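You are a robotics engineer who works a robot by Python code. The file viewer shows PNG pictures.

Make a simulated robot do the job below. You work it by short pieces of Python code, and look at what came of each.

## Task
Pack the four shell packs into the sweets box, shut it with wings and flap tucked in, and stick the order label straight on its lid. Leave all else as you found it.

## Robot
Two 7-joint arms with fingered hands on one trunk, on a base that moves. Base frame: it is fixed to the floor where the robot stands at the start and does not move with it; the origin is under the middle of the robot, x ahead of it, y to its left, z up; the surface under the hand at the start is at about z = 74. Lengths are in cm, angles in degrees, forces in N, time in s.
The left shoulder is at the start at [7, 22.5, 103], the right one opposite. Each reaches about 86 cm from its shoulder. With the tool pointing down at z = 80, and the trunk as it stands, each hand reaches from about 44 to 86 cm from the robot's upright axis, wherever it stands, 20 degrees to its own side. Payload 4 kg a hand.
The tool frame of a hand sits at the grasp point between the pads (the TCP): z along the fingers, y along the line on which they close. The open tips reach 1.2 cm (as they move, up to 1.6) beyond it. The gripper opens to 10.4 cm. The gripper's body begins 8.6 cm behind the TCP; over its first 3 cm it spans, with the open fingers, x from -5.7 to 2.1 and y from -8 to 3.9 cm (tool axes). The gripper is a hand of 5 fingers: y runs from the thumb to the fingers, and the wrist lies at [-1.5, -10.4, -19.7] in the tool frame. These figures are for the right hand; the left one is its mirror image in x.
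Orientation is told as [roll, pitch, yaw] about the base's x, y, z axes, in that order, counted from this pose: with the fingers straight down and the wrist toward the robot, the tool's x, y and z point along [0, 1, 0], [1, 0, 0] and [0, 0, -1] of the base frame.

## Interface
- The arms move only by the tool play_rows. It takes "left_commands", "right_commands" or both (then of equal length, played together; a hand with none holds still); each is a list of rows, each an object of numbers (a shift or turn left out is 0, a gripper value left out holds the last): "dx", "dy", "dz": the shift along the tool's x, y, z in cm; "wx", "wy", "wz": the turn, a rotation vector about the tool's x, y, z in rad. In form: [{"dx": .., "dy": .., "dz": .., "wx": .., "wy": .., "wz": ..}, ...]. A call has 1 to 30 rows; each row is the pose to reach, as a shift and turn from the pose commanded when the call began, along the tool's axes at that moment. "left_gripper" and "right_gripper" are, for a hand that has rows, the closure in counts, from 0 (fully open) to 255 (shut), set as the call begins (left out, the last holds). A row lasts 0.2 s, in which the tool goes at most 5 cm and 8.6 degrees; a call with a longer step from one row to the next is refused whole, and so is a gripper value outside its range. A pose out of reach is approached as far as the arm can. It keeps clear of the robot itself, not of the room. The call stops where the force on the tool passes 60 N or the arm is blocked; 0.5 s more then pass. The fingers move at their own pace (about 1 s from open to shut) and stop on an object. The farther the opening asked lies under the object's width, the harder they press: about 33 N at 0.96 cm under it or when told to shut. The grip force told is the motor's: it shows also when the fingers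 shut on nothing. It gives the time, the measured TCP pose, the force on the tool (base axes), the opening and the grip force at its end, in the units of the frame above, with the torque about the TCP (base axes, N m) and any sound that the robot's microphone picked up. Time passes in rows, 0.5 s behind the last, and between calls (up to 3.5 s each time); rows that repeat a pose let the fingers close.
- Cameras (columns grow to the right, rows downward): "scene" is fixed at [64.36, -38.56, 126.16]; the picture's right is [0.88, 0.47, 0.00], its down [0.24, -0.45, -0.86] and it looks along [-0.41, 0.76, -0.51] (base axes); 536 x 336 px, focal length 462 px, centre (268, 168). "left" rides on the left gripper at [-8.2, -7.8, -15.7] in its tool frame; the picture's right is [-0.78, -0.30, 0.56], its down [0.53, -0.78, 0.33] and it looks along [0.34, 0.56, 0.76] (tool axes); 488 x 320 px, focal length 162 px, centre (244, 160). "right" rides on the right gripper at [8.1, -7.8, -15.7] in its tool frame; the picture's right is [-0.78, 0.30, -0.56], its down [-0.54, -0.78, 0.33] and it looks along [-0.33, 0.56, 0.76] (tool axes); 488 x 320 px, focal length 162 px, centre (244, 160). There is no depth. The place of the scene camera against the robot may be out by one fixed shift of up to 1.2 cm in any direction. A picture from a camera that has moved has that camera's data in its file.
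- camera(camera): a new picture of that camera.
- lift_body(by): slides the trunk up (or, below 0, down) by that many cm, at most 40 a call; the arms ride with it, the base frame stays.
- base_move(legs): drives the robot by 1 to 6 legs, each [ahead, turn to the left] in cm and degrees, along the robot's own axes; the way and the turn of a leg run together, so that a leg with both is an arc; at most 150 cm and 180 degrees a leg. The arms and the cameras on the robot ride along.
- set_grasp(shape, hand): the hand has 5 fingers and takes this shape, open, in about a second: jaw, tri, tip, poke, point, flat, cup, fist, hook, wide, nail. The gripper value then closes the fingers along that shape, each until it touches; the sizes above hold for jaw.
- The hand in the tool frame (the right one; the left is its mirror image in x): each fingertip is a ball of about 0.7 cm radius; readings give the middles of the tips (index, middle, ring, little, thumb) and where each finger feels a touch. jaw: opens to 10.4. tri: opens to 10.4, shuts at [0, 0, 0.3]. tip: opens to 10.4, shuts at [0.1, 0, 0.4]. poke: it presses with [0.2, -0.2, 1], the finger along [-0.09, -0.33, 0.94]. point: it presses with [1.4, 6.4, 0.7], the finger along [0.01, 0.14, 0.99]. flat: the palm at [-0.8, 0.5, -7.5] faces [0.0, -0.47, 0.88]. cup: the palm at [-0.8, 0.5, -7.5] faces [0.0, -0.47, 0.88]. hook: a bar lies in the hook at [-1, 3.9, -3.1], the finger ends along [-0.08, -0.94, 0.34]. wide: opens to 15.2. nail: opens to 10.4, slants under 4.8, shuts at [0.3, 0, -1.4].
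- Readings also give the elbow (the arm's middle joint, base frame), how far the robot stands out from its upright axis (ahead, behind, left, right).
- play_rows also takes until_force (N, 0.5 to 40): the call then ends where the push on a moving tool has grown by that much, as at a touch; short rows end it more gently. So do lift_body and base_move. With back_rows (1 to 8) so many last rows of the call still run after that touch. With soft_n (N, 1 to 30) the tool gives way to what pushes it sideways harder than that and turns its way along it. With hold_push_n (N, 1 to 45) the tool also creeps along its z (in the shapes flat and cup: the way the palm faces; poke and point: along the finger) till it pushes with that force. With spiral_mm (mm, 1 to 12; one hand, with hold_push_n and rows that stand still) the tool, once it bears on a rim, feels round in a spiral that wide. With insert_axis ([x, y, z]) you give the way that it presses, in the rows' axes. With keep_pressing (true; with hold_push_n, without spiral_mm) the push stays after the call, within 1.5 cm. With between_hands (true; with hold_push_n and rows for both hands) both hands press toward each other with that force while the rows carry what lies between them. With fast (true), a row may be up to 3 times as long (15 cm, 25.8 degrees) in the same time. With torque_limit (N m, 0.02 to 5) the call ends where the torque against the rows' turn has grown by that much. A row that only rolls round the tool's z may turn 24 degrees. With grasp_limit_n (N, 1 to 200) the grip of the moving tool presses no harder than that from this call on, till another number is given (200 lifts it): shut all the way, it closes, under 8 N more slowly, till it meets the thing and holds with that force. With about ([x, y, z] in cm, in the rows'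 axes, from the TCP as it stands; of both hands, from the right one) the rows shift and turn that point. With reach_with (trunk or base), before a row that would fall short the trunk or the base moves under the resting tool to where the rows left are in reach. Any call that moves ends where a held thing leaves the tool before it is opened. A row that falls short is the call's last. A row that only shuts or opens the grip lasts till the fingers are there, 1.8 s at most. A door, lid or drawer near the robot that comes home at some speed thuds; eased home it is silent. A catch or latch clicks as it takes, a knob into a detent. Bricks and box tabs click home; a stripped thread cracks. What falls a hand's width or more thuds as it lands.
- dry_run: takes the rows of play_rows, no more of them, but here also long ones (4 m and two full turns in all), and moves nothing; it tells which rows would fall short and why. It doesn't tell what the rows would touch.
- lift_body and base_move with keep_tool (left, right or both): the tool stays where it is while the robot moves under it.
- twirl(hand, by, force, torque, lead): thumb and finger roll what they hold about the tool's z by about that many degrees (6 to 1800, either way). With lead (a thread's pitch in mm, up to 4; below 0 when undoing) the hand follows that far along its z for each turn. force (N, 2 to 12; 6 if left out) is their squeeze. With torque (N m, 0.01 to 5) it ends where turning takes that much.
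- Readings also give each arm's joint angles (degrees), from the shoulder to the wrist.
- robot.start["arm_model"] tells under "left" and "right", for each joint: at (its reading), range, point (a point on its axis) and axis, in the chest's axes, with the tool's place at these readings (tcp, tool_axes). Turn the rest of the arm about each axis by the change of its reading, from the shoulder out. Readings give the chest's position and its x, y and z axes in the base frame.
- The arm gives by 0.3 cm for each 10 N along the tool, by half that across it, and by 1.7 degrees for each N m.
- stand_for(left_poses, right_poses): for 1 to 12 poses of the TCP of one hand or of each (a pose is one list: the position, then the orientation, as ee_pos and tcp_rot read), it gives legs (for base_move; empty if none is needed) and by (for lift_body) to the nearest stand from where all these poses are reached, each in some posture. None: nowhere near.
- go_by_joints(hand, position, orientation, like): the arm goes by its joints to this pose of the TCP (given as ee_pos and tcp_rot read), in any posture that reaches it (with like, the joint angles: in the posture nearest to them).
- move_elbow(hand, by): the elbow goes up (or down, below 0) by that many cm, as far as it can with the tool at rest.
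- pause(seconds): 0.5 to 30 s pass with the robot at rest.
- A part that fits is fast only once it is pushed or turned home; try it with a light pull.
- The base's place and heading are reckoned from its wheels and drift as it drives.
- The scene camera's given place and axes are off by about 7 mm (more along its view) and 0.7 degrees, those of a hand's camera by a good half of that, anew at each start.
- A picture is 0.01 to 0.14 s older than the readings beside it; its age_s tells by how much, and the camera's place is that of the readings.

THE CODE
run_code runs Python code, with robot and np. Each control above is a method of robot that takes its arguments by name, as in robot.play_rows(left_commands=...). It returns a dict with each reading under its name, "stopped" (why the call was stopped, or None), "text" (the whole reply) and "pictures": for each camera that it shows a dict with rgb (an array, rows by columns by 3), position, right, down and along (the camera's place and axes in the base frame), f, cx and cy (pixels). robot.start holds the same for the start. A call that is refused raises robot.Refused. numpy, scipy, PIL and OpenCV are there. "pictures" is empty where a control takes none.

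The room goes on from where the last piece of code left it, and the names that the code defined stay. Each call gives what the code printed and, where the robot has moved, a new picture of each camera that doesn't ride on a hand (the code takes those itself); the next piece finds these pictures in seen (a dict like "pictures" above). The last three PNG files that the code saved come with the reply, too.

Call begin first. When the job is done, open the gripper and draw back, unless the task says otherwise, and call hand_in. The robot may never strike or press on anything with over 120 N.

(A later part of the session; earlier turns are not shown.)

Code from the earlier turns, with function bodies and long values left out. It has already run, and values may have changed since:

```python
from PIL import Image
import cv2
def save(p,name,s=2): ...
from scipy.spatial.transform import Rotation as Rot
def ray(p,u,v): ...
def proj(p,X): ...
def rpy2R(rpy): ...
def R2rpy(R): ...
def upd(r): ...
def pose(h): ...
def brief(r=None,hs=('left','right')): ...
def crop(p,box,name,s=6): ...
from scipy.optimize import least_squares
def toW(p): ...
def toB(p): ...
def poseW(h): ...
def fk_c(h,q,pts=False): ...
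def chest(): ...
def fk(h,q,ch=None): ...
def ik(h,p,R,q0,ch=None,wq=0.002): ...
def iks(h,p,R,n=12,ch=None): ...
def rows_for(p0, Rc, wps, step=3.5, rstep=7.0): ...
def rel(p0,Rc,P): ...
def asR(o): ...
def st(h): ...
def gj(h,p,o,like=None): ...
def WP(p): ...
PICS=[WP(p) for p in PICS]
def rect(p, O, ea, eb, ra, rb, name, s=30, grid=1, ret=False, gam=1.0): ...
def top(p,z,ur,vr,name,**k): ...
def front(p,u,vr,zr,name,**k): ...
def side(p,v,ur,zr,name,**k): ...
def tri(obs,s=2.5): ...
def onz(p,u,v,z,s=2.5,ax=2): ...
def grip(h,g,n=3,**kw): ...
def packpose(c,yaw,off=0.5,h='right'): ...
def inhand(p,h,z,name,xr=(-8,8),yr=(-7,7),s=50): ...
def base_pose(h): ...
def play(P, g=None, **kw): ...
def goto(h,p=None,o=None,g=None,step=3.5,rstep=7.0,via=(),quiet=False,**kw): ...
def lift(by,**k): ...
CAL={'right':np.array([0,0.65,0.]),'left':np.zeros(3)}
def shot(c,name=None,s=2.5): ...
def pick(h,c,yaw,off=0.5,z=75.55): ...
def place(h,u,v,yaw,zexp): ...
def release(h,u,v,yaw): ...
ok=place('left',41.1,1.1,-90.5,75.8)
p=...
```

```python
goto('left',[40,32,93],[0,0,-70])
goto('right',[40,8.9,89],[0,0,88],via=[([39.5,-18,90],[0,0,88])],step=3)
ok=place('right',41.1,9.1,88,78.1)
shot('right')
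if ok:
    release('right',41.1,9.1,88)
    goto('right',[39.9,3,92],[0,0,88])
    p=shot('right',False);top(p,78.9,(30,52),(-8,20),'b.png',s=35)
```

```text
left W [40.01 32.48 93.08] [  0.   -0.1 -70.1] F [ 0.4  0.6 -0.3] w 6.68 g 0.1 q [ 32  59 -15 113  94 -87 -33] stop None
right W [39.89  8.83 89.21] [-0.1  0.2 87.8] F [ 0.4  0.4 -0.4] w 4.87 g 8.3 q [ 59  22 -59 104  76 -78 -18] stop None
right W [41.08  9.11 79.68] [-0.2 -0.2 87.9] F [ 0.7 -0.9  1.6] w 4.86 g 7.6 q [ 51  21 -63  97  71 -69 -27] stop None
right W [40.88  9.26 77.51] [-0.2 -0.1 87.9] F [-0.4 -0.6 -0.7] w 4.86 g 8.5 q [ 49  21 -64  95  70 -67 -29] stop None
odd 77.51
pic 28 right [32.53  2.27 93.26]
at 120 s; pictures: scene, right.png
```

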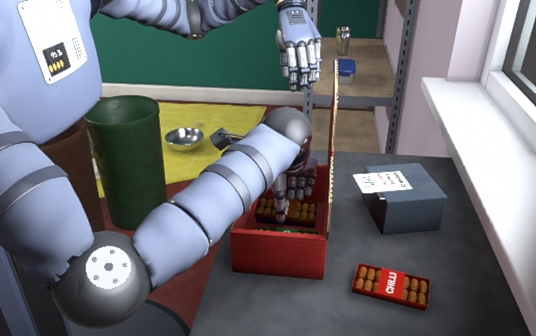

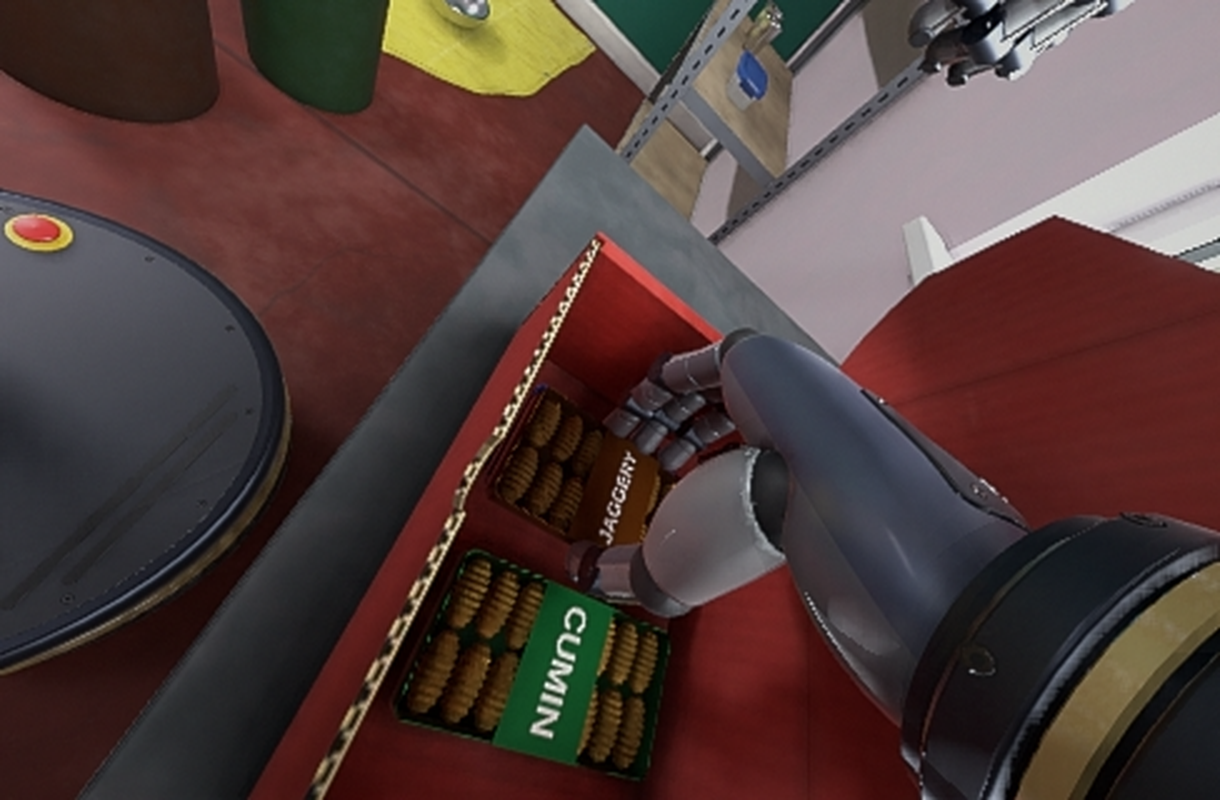

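```python
r=goto('right',[41.1,9.1,76.3],[0,0,88],step=0.12,until_force=2.5)
print(r.get('right_touch'))
shot('right')
if r['stopped']:
    ZS=poseW('right')[0][2]
    release('right',41.1,9.1,88)
    goto('right',[39.9,3,92],[0,0,88])
    p=shot('right',False);top(p,77.9,(30,52),(-8,20),'b.png',s=35)
```

```text
right W [40.89  9.11 77.29] [-0.3 -0.2 87.9] F [0.3 0.1 1.3] w 4.8 g 7.6 q [ 49  21 -64  95  70 -67 -29] stop stopped in row 5 (right hand): the force on the tool changed by as much as was asked; the commanded pose now lies on the row's line, as far along as the tool got
[[0.6, 2.44, 0.4], [-1.23, 2.53, 0.5], [-2.69, 2.44, 0.27], None, [0.03, -3.07, 0.33]]
pic 29 right [32.41  2.26 92.92]
right W [41.11  9.14 83.02] [ 0.2  0.  87.9] F [ 0.1 -0.   0.2] w 6.74 g 0.0 q [ 54  21 -62  98  73 -73 -25] stop None
right W [40.13  9.17 90.03] [ 0.2  0.  87.9] F [ 0.1 -0.  -0.7] w 6.74 g 0.1 q [ 60  20 -58 103  77 -79 -18] stop None
right W [40.26  2.79 92.17] [ 0.2 -0.1 87.9] F [ 0.1 -0.3  0.1] w 6.74 g 0.0 q [ 60  29 -53 108  83 -82 -21] stop None
pic 30 right [ 31.86  -3.91 107.88]
at 128 s; pictures: scene, right.png, b.png
```

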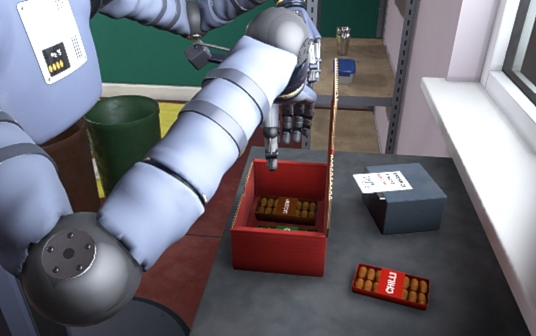

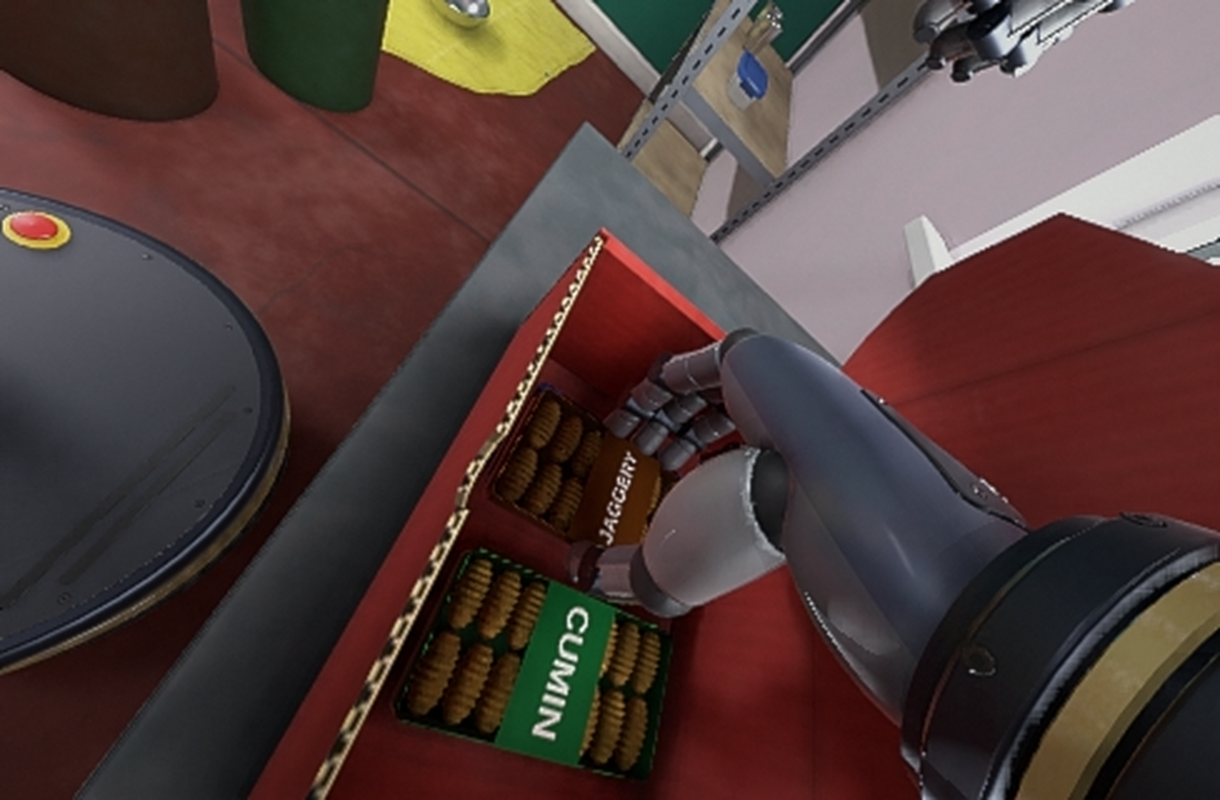

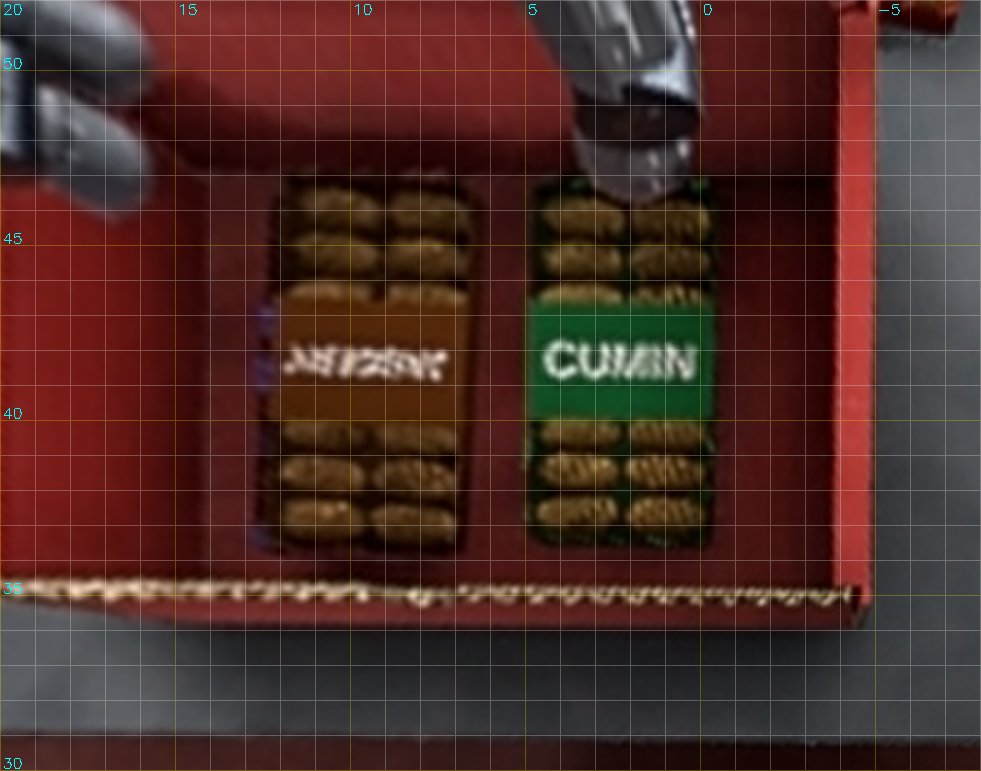

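```python
goto('right',[40,-22,92],[0,0,88],g=55,quiet=True)
CV=[]
for p_,o_ in [([58,-20,86],[0,0,88]),([59,-19,95],[0,0,70]),([58,-24,88],[0,0,40]),([57,-25,84],[0,0,20]),([58,-25,99],[0,10,15]),([56,-18,108],[-15,0,45])]:
    goto('right',p_,o_); CV.append(len(PICS)); shot('right',False)
ims=[top(PICS[i],75.6,(50,66),(-13,-1),None,s=30,ret=True) for i in CV]
Image.fromarray(np.vstack([np.hstack(ims[:3]),np.hstack(ims[3:])])).save('a.png')
ims=[top(PICS[i],82.3,(52,72),(4,24),None,s=20,ret=True) for i in CV]
Image.fromarray(np.vstack([np.hstack(ims[:3]),np.hstack(ims[3:])])).save('b.png')
save(PICS[-1],'c.png',2.5)
```

```text
right W [ 58.21 -19.86  86.1 ] [ 0.3  0.  87.9] F [ 0.2 -0.6  0.3] w 8.39 g 0.0 q [ 67  30 -46  49  91 -91 -77] stop None
pic 31 right [ 49.75 -26.68 101.8 ]
right W [ 59.23 -18.77  95.07] [ 0.2  0.2 70.2] F [ 0.2 -0.2 -0.1] w 8.39 g 0.0 q [ 72  35 -46  62  89 -88 -51] stop None
pic 32 right [ 49.31 -22.89 110.96]
right W [ 58.27 -23.86  87.88] [ 0.2  0.2 40.3] F [-0.  -0.3 -0.2] w 8.39 g 0.1 q [ 58  46 -45  78  77 -70 -22] stop None
pic 33 right [ 47.46 -22.2  103.79]
right W [ 57.28 -24.89  83.81] [ 0.1  0.  19.9] F [-0.  -0.9  0.1] w 8.39 g 0.0 q [ 51  50 -47  87  61 -62   6] stop None
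pic 34 right [ 47.63 -19.73  99.61]
right W [ 58.21 -24.73  98.89] [-0.2 10.3 14.9] F [-0.9 -0.  -0.9] w 8.39 g 0.2 q [ 73  42 -47  78  64 -91  10] stop None
pic 35 right [ 51.96 -17.97 115.58]
right W [ 56.05 -18.01 107.97] [-15.    0.2  45.2] F [ 0.1 -0.1 -0.1] w 8.39 g 0.0 q [ 78  42 -45  92  70 -89 -11] stop None
pic 36 right [ 42.48 -14.51 121.1 ]
at 139 s; pictures: scene, a.png, b.png, c.png
```

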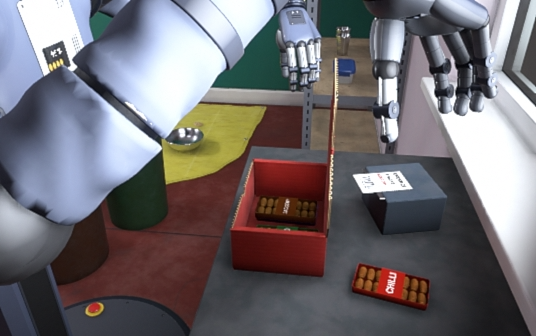

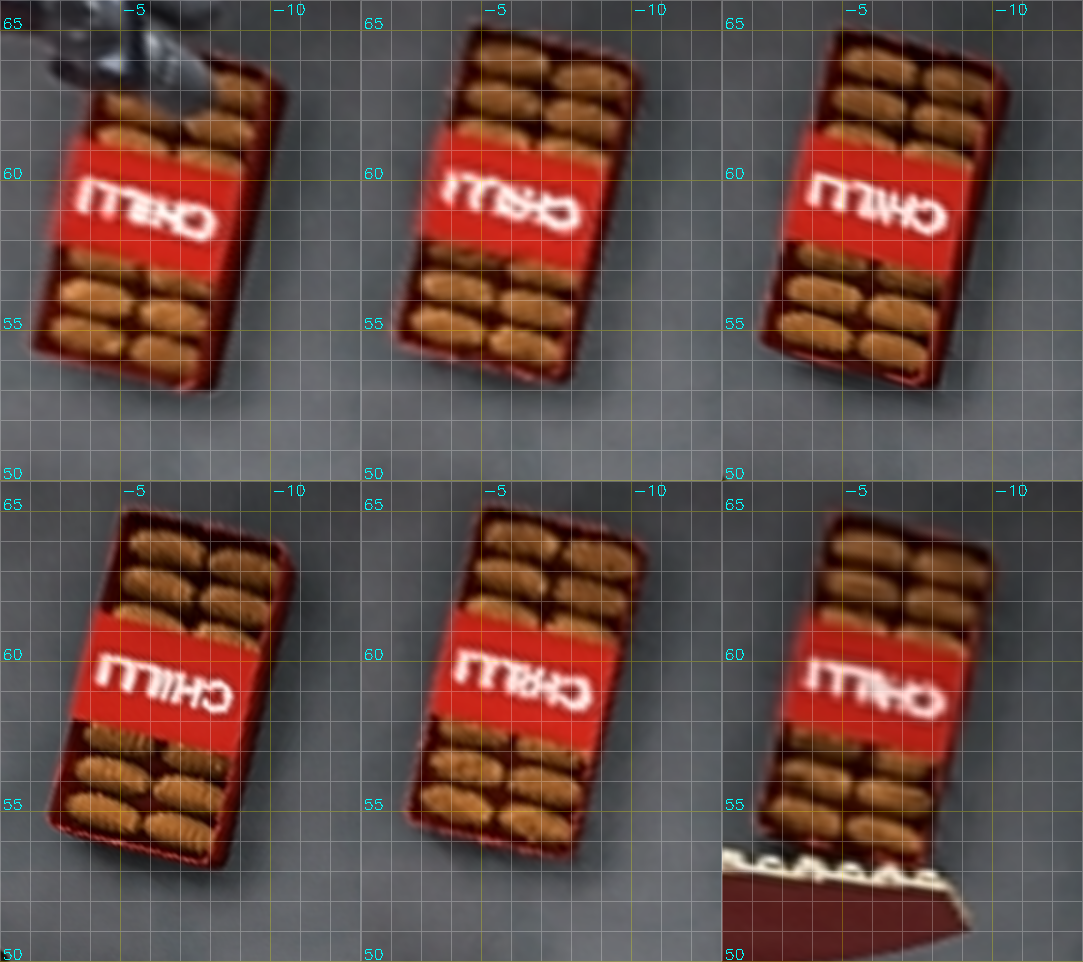

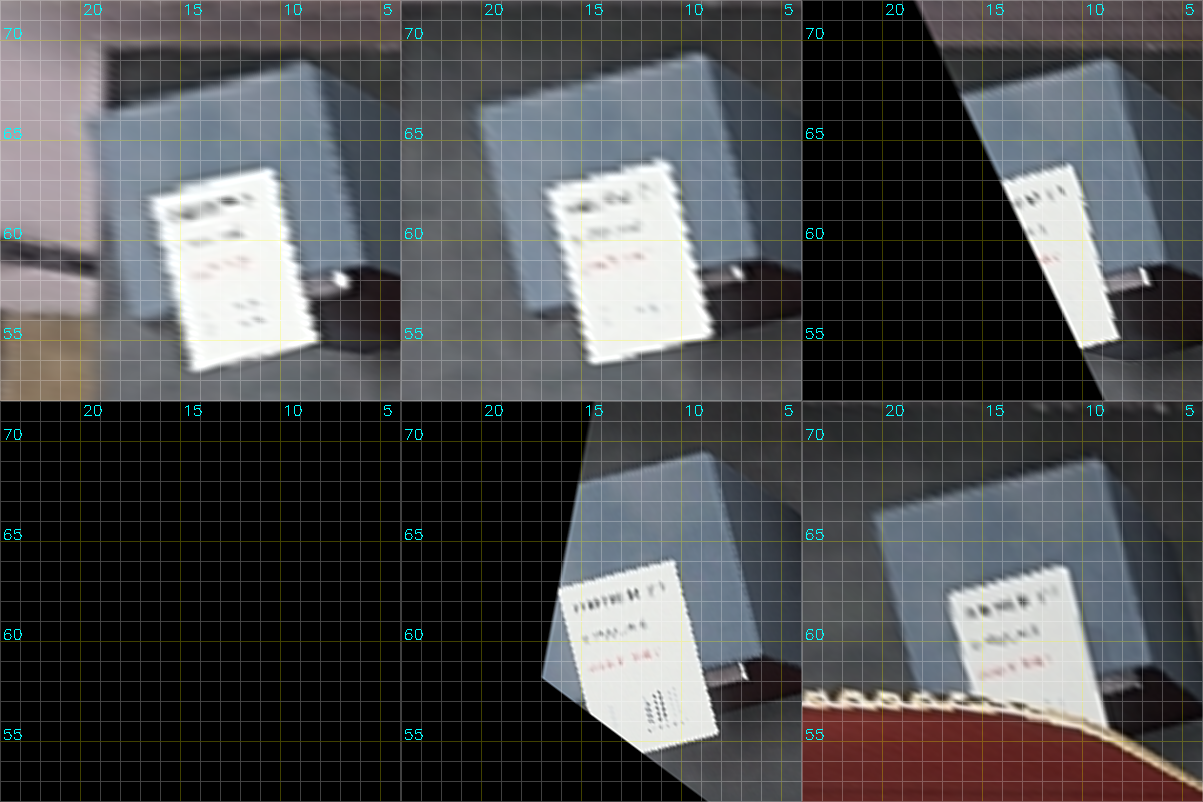

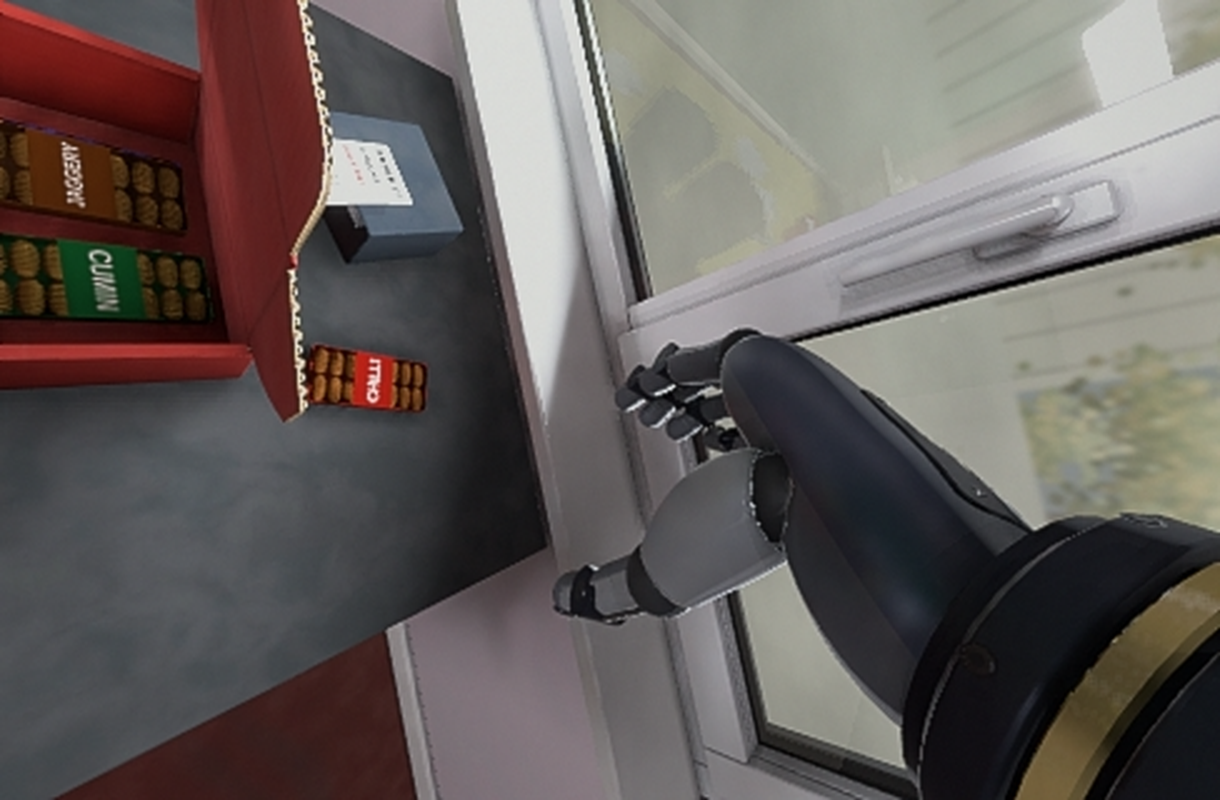

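```python
CAMT={}
for h in ['left','right']:
    p=[q for q in PICS if q.get('cam')==h][-1]
    CAMT[h]=(p['R'].T@(p['raw']['position']-p['tcp']),p['R'].T@np.array([p['raw']['right'],p['raw']['down'],p['raw']['along']]).T)
    print(h,CAMT[h])
def rawof(p):
    q=dict(p)
    if 'raw' in p: q.update(p['raw'])
    return q
def applycal(p,x):
    # x: dpos(3) and drot(3) in camera axes
    q=rawof(p);C=np.array([q['right'],q['down'],q['along']]).T
    q['position']=q['position']+C@np.array(x[:3]);C=C@Rot.from_rotvec(x[3:6]).as_matrix()
    q['right'],q['down'],q['along']=C.T;return q
def gray(im): return cv2.GaussianBlur(im.astype(np.float32)[...,1],(0,0),3)
def match(ref,i,c,z,hs=(2.3,3.2),m=1.5,s=30):
    T=gray(top(rawof(PICS[ref]),z,(c[0]-hs[0],c[0]+hs[0]),(c[1]-hs[1],c[1]+hs[1]),None,s=s,grid=0,ret=True))
    I=gray(top(rawof(PICS[i]),z,(c[0]-hs[0]-m,c[0]+hs[0]+m),(c[1]-hs[1]-m,c[1]+hs[1]+m),None,s=s,grid=0,ret=True))
    M=cv2.matchTemplate(I,T,cv2.TM_CCOEFF_NORMED);_,mx,_,(x,y)=cv2.minMaxLoc(M)
    X=np.array([c[0]+m-y/s,c[1]+m-x/s,z]);return proj(rawof(PICS[i]),X),mx,X
OBS=[]
for k,(ref,c,z,L_,hs) in enumerate([(33,(59,-6.2),75.6,[15,21,22,31,32,33,34,35,36],(2.3,3.2)),(13,(60,-19.5),75.6,[13,14,16,21],(2.3,3.2)),(13,(46,-20),75.6,[13,14,15],(3,2)),(35,(63,11),82.3,[21,22,31,32,33,35,36],(1.8,1.8)),(35,(68.8,8.5),82.3,[21,22,31,32,33,35,36],(1.5,1.5))]):
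    for i in L_:
        uv,mx,X=match(ref,i,c,z,hs);print(k,i,X,round(mx,2))
        if mx>0.8: OBS.append((k,i,uv,X))
def ba(x):
    r=[]
    for k,i,uv,X in OBS: r+=list((proj(applycal(PICS[i],x[:6]),x[6+3*k:9+3*k])-uv)/0.7)
    return np.r_[r,x[:3]/0.35,x[3:6]/np.radians(0.35),(x[8]-75.6)/0.1,(x[11]-75.6)/.1,(x[14]-75.6)/.1]
x0=np.r_[np.zeros(6),np.concatenate([[o[3] for o in OBS if o[0]==k][0] for k in range(5)])]
s=least_squares(ba,x0,loss='soft_l1');print(s.x[:3],np.degrees(s.x[3:6]),CAMT['right'][1]@s.x[:3]);print(s.x[6:].reshape(-1,3));print(np.abs(ba(s.x)).mean())
XR=s.x[:6].copy()
inh=applycal(PICS[22],XR);rect(inh,inh['tcp']+inh['R'][:,2]*-0.08,inh['R'][:,0],inh['R'][:,1],(8,-8),(-7,7),'a.png',s=50)
```

```text
left (array([ -7.96,  -7.97, -15.63]), array([[-0.78,  0.53,  0.33],
       [-0.29, -0.78,  0.56],
       [ 0.56,  0.33,  0.76]]))
right (array([  8.3 ,  -7.78, -15.79]), array([[-0.78, -0.53, -0.33],
       [ 0.3 , -0.78,  0.56],
       [-0.56,  0.33,  0.76]]))
0 15 [59.23 -6.33 75.6 ] 0.9
0 21 [59.47 -6.23 75.6 ] 0.97
0 22 [59.47 -6.13 75.6 ] 0.98
0 31 [59.3  -6.17 75.6 ] 0.98
0 32 [59.37 -6.27 75.6 ] 0.98
0 33 [59.  -6.2 75.6] 1.0
0 34 [58.9  -6.33 75.6 ] 0.98
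0 35 [59.07 -6.13 75.6 ] 0.98
0 36 [58.93 -6.17 75.6 ] 0.97
1 13 [ 60.  -19.5  75.6] 1.0
1 14 [ 59.93 -19.63  75.6 ] 0.78
1 16 [ 59.73 -19.77  75.6 ] 0.88
1 21 [ 60.27 -19.63  75.6 ] 0.92
2 13 [ 46.  -20.   75.6] 1.0
2 14 [ 45.9 -20.2  75.6] 0.95
2 15 [ 45.97 -20.23  75.6 ] 0.9
3 21 [63.27 10.07 82.3 ] 0.97
3 22 [63.27 10.13 82.3 ] 0.97
3 31 [63.17 10.47 82.3 ] 0.98
3 32 [63.3  10.77 82.3 ] 0.98
3 33 [62.8  10.73 82.3 ] 0.99
3 35 [63.  11.  82.3] 1.0
3 36 [62.83 11.03 82.3 ] 0.99
4 21 [68.8   7.37 82.3 ] 0.96
4 22 [68.73  7.5  82.3 ] 0.93
4 31 [68.67  7.8  82.3 ] 0.94
4 32 [69.03  8.2  82.3 ] 0.99
4 33 [68.4   8.07 82.3 ] 0.95
4 35 [68.8  8.5 82.3] 1.0
4 36 [68.57  8.63 82.3 ] 0.99
[-0.22 -0.47  0.33] [-0.25 -0.   -0.32] [0.31 0.48 0.22]
[[ 59.04  -6.09  75.59]
 [ 59.93 -19.3   75.57]
 [ 46.17 -19.77  75.61]
 [ 63.16  11.47  81.6 ]
 [ 69.     9.06  81.48]]
0.4435601335680359
at 139 s; pictures: a.png
```

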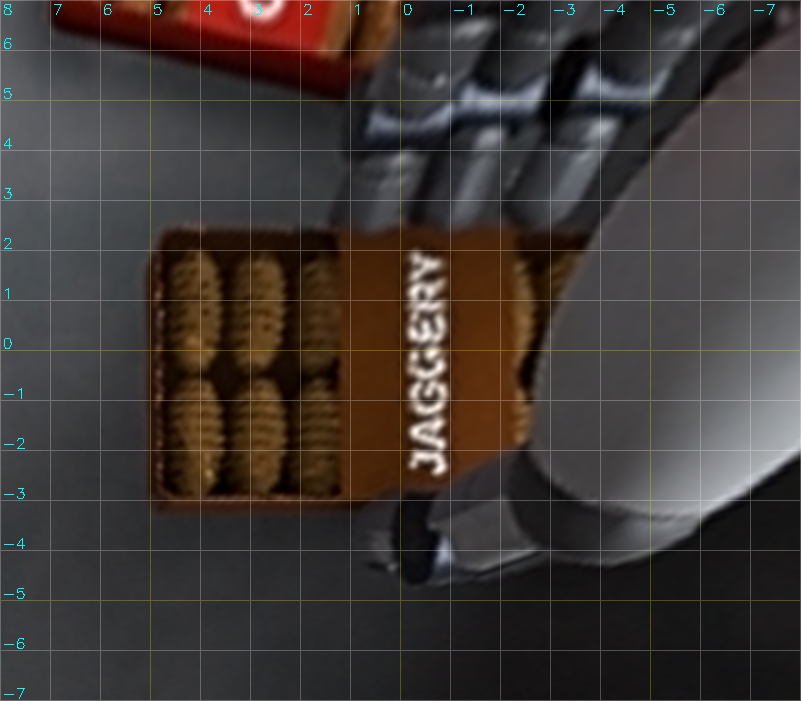

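```python
XC={'right':XR,'left':np.r_[CAMT['left'][1].T@np.array([-0.3,0.3,0.0]),0,0,0]}
def shot(c,name=None,s=2.5):
    r=robot.camera(camera=c);p=WP(r['pictures'][c]);p['cam']=c
    p['raw']={k:p[k].copy() for k in ['position','right','down','along']}
    if c!='scene': p['tcp'],p['R']=poseW(c)
    if c in XC: p=applycal(p,XC[c])
    PICS.append(p)
    if name!=False: save(p,name or c+'.png',s)
    print('pic',len(PICS)-1,c,p['position']); return p
top(applycal(PICS[34],XR),75.6,(50,66),(-13,-1),'a.png',s=50)
goto('right',[58.6,-20,81],[0,0,92],via=[([57,-24,100],[0,0,50])],g=20)
goto('right',[58.6,-10,79.5],[0,0,92],step=1,until_force=3)
shot('right');shot('left')
```

```text
right W [ 58.67 -19.98  80.89] [ 0.4 -0.2 92.4] F [-0.2 -1.   0.4] w 9.55 g 0.1 q [ 65  25 -46  38  88 -91 -89] stop None
right W [58.77 -9.93 79.54] [ 0.3  0.2 92.2] F [-0.1 -0.3 -0.1] w 9.55 g 0.1 q [ 64  19 -50  44  87 -84 -79] stop None
pic 37 right [ 50.62 -17.47  95.02]
pic 38 left [ 29.52  36.52 108.7 ]
at 146 s; pictures: scene, a.png, right.png, left.png
```

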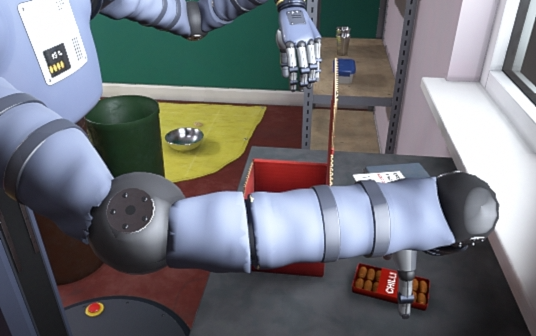

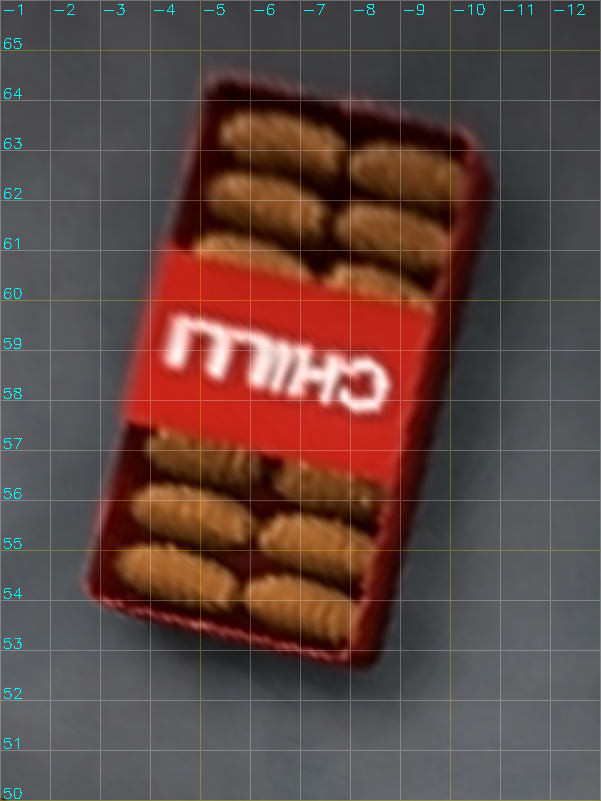

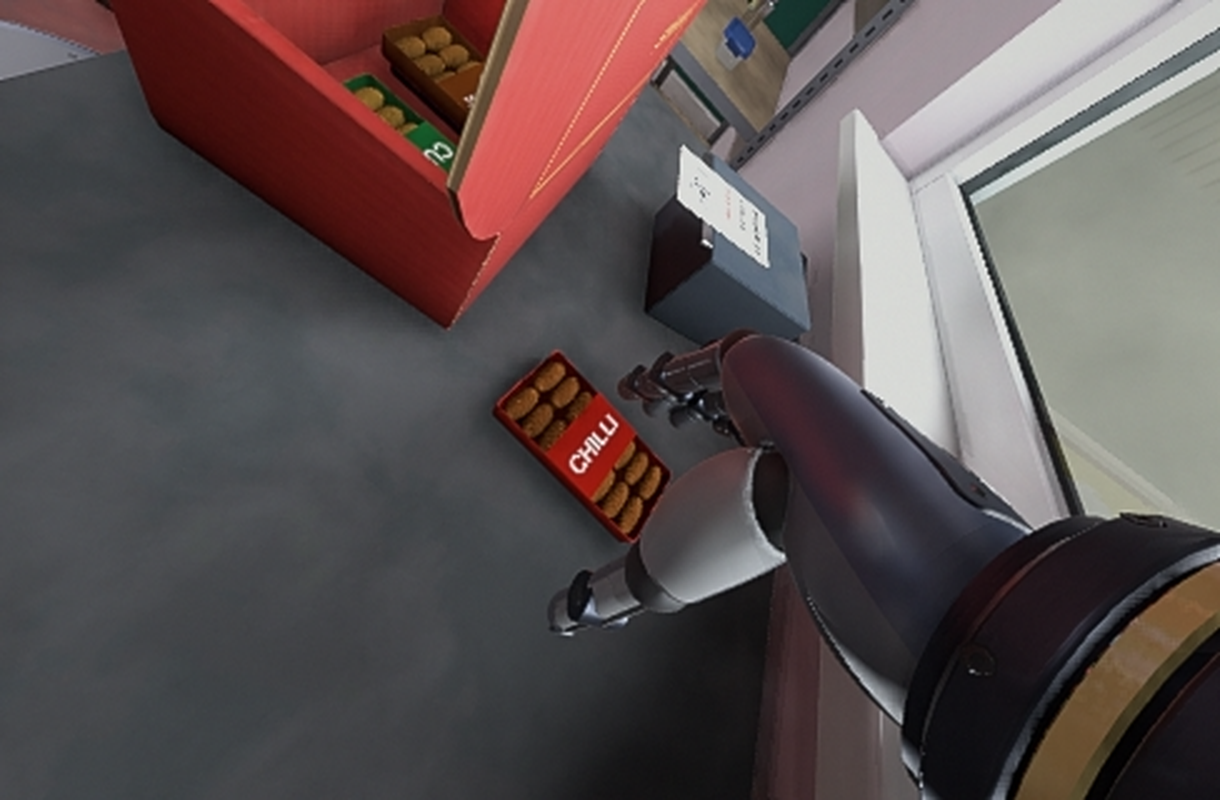

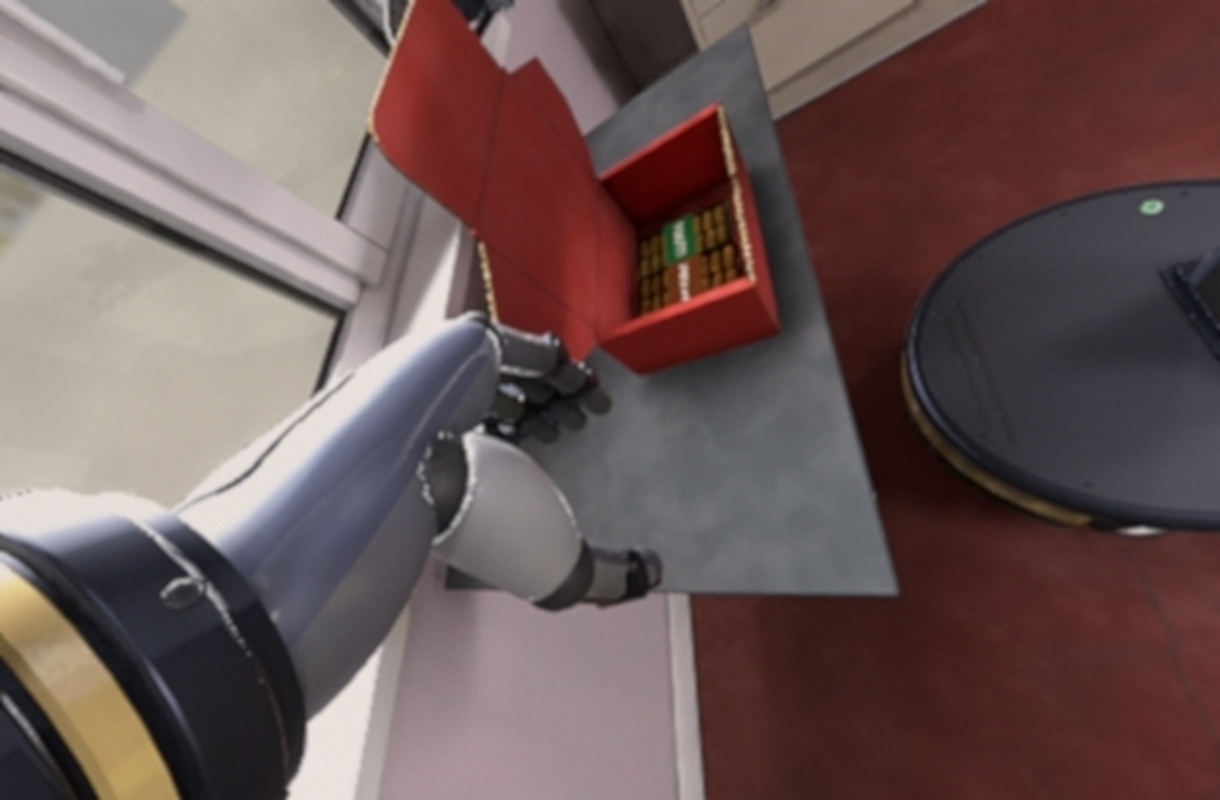

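```python
r=goto('right',[58.4,-6.9,78.5],[0,0,92],step=0.6,until_force=2.5)
if not r['stopped']:
    r=goto('right',[58.4,-6.9,75.45],[0,0,92],step=0.4,until_force=2.5)
if not r['stopped']:
    r=grip('right',200,n=10,grasp_limit_n=7);st('right');print(r.get('right_touch'))
    shot('right')
    r=goto('right',[58.4,-8,79],[0,0,92],step=1,via=[([58.4,-6.9,77.5],None)])
    p=shot('right',False);inhand(p,'right',-0.1,'a.png')
```

```text
right W [58.52 -6.78 78.36] [ 0.3  0.2 92.2] F [-0.2 -0.7 -0.4] w 9.55 g 0.1 q [ 63  16 -50  45  86 -82 -76] stop None
right W [58.52 -6.98 75.32] [ 0.3  0.2 92.2] F [-0.3 -0.5 -0.1] w 9.55 g 0.1 q [ 62  14 -50  39  85 -80 -81] stop None
right W [58.51 -6.97 75.33] [ 0.2  0.2 92.2] F [ 0.2  0.2 -0.4] w 5.16 g 7.3 q [ 62  14 -50  39  85 -80 -81] stop None
[[0.74, 3.1, 0.32], [-1.01, 2.67, 0.38], [-2.55, 2.49, 0.05], None, [-0.05, -2.77, 0.24]]
pic 39 right [ 50.57 -14.47  90.93]
right W [58.49 -7.99 78.88] [ 0.2  0.1 92.2] F [ 0.2 -0.5 -0.6] w 5.16 g 6.8 q [ 62  17 -49  46  85 -83 -77] stop None
pic 40 right [ 50.29 -15.6   94.54]
at 154 s; pictures: scene, right.png, a.png
```

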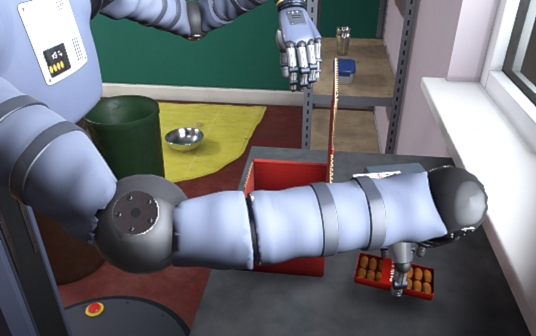

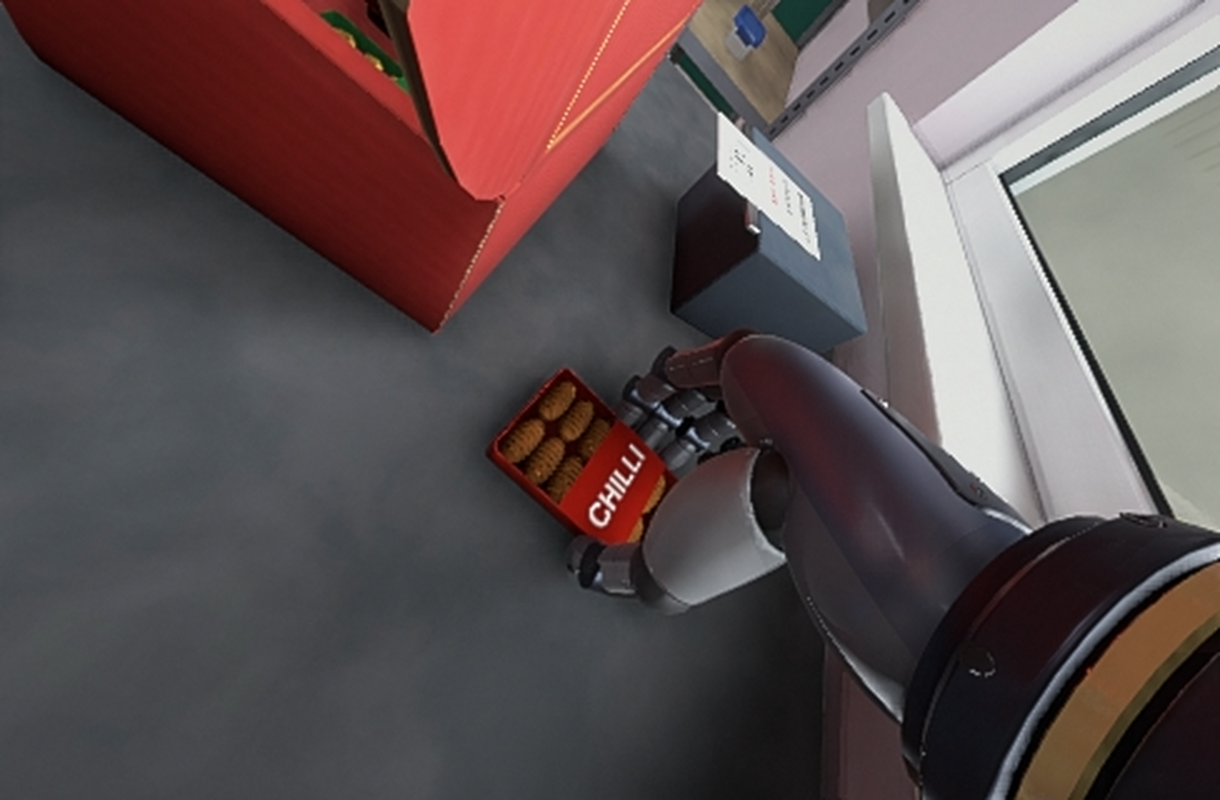

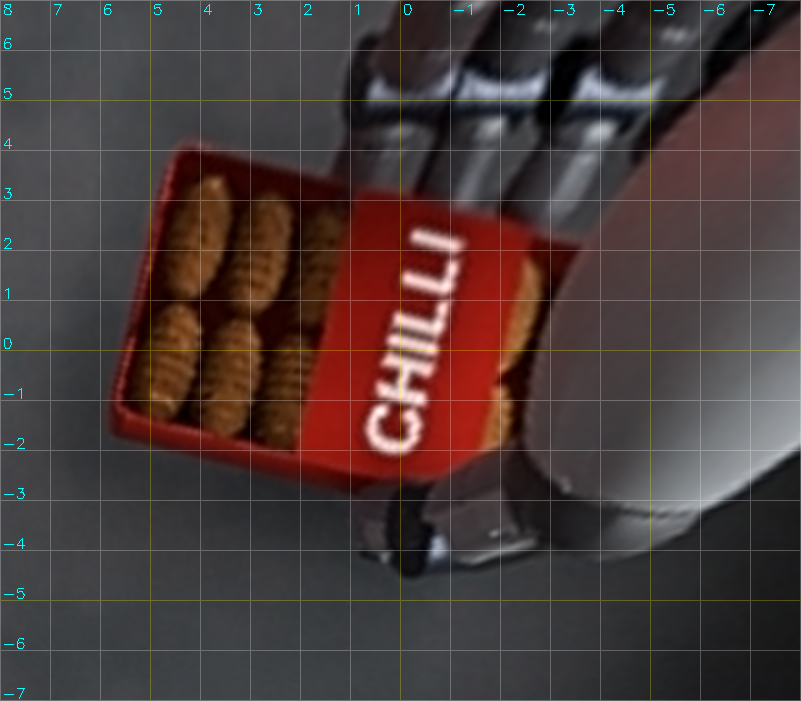

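```python
goto('right',[48,-21,78],[0,0,80],via=[([58.4,-20,79],None)],step=2.5)
r=goto('right',[48,-21,75.0],[0,0,80],step=0.2,until_force=2.5)
grip('right',30,n=6)
R_=rpy2R([0,0,80]);c=poseW('right')[0]+R_@np.array([-0.3,0.2,0])
goto('right',[48,-21,80],[0,0,67],via=[([48,-21,79],None)],step=1.5)
p=shot('right',False);top(p,75.6,(40,56),(-28,-14),'a.png',s=50);print(c)
```

```text
right W [ 47.96 -21.02  78.04] [ 0.1  0.2 80.3] F [-0.3  0.1 -0.6] w 5.15 g 6.5 q [ 43  47 -43  83  92 -76 -63] stop None
right W [ 48.15 -20.92  75.24] [ 0.2  0.1 80.4] F [-0.7  0.2  0.7] w 5.19 g 6.8 q [ 41  46 -43  80  91 -74 -66] stop stopped in row 15 (right hand): the force on the tool changed by as much as was asked; the commanded pose now lies on the row's line, as far along as the tool got
right W [ 48.15 -21.04  80.07] [-0.1  0.  66.6] F [ 0.1 -0.4 -0.5] w 9.22 g 0.1 q [ 40  51 -40  91  87 -70 -46] stop None
pic 41 right [ 37.35 -24.3   95.6 ]
[ 48.51 -20.77  75.21]
at 163 s; pictures: scene, a.png
```

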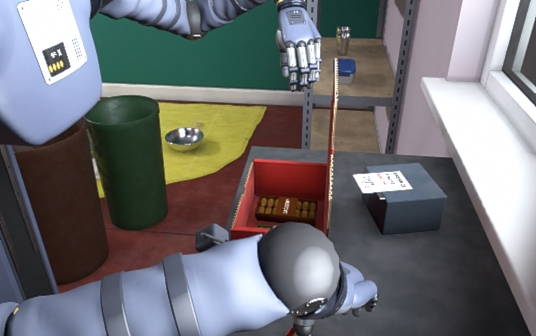

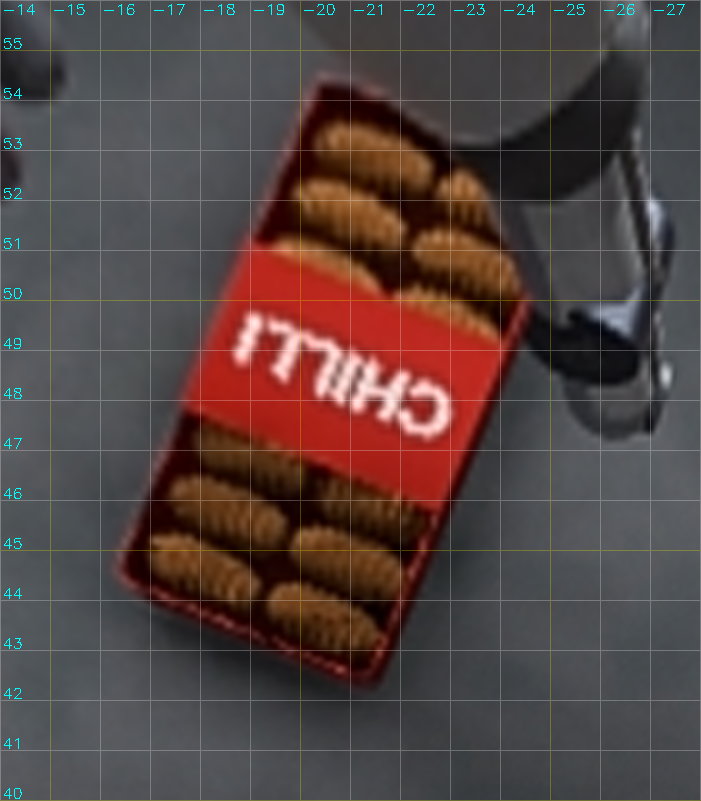

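```python
pick('right',(48.45,-20.85),67.7,z=75.45)
p=shot('right',False);inhand(p,'right',-0.1,'a.png')
goto('right',[40,0,90],[0,0,89],via=[([40,-21,89],[0,0,89])],step=3)
p=shot('right',False)
top(p,75.85,(30,52),(-8,20),'b.png',s=35)
top(applycal(PICS[30],XR),75.85,(30,52),(-8,20),'c.png',s=35)
```

```text
right W [ 48.   -20.74  75.56] [ 0.   0.  67.4] F [ 0.   0.  -0.2] w 8.34 g 0.0 q [ 37  49 -41  87  86 -66 -50] stop None
right W [ 48.   -20.73  75.58] [ 0.   0.  67.4] F [-0.8 -0.  -0.6] w 4.92 g 7.7 q [ 37  49 -41  87  86 -66 -50] stop None
[[0.6, 2.48, 0.51], [-1.06, 2.51, 0.32], [-2.79, 2.38, 0.18], None, [-0.02, -3.1, 0.25]]
right W [ 47.99 -20.74  80.13] [ 0.   0.  67.4] F [ 0.1 -0.3 -0.8] w 4.87 g 8.7 q [ 40  51 -40  91  87 -70 -46] stop None
pic 42 right [ 37.23 -24.26  95.78]
right W [40.16 -0.04 90.08] [ 0.2  0.3 88.8] F [ 0.7 -0.1  0. ] w 4.81 g 7.7 q [ 55  32 -50 108  83 -83 -27] stop None
pic 43 right [ 31.7   -7.19 105.77]
at 173 s; pictures: scene, a.png, b.png, c.png
```

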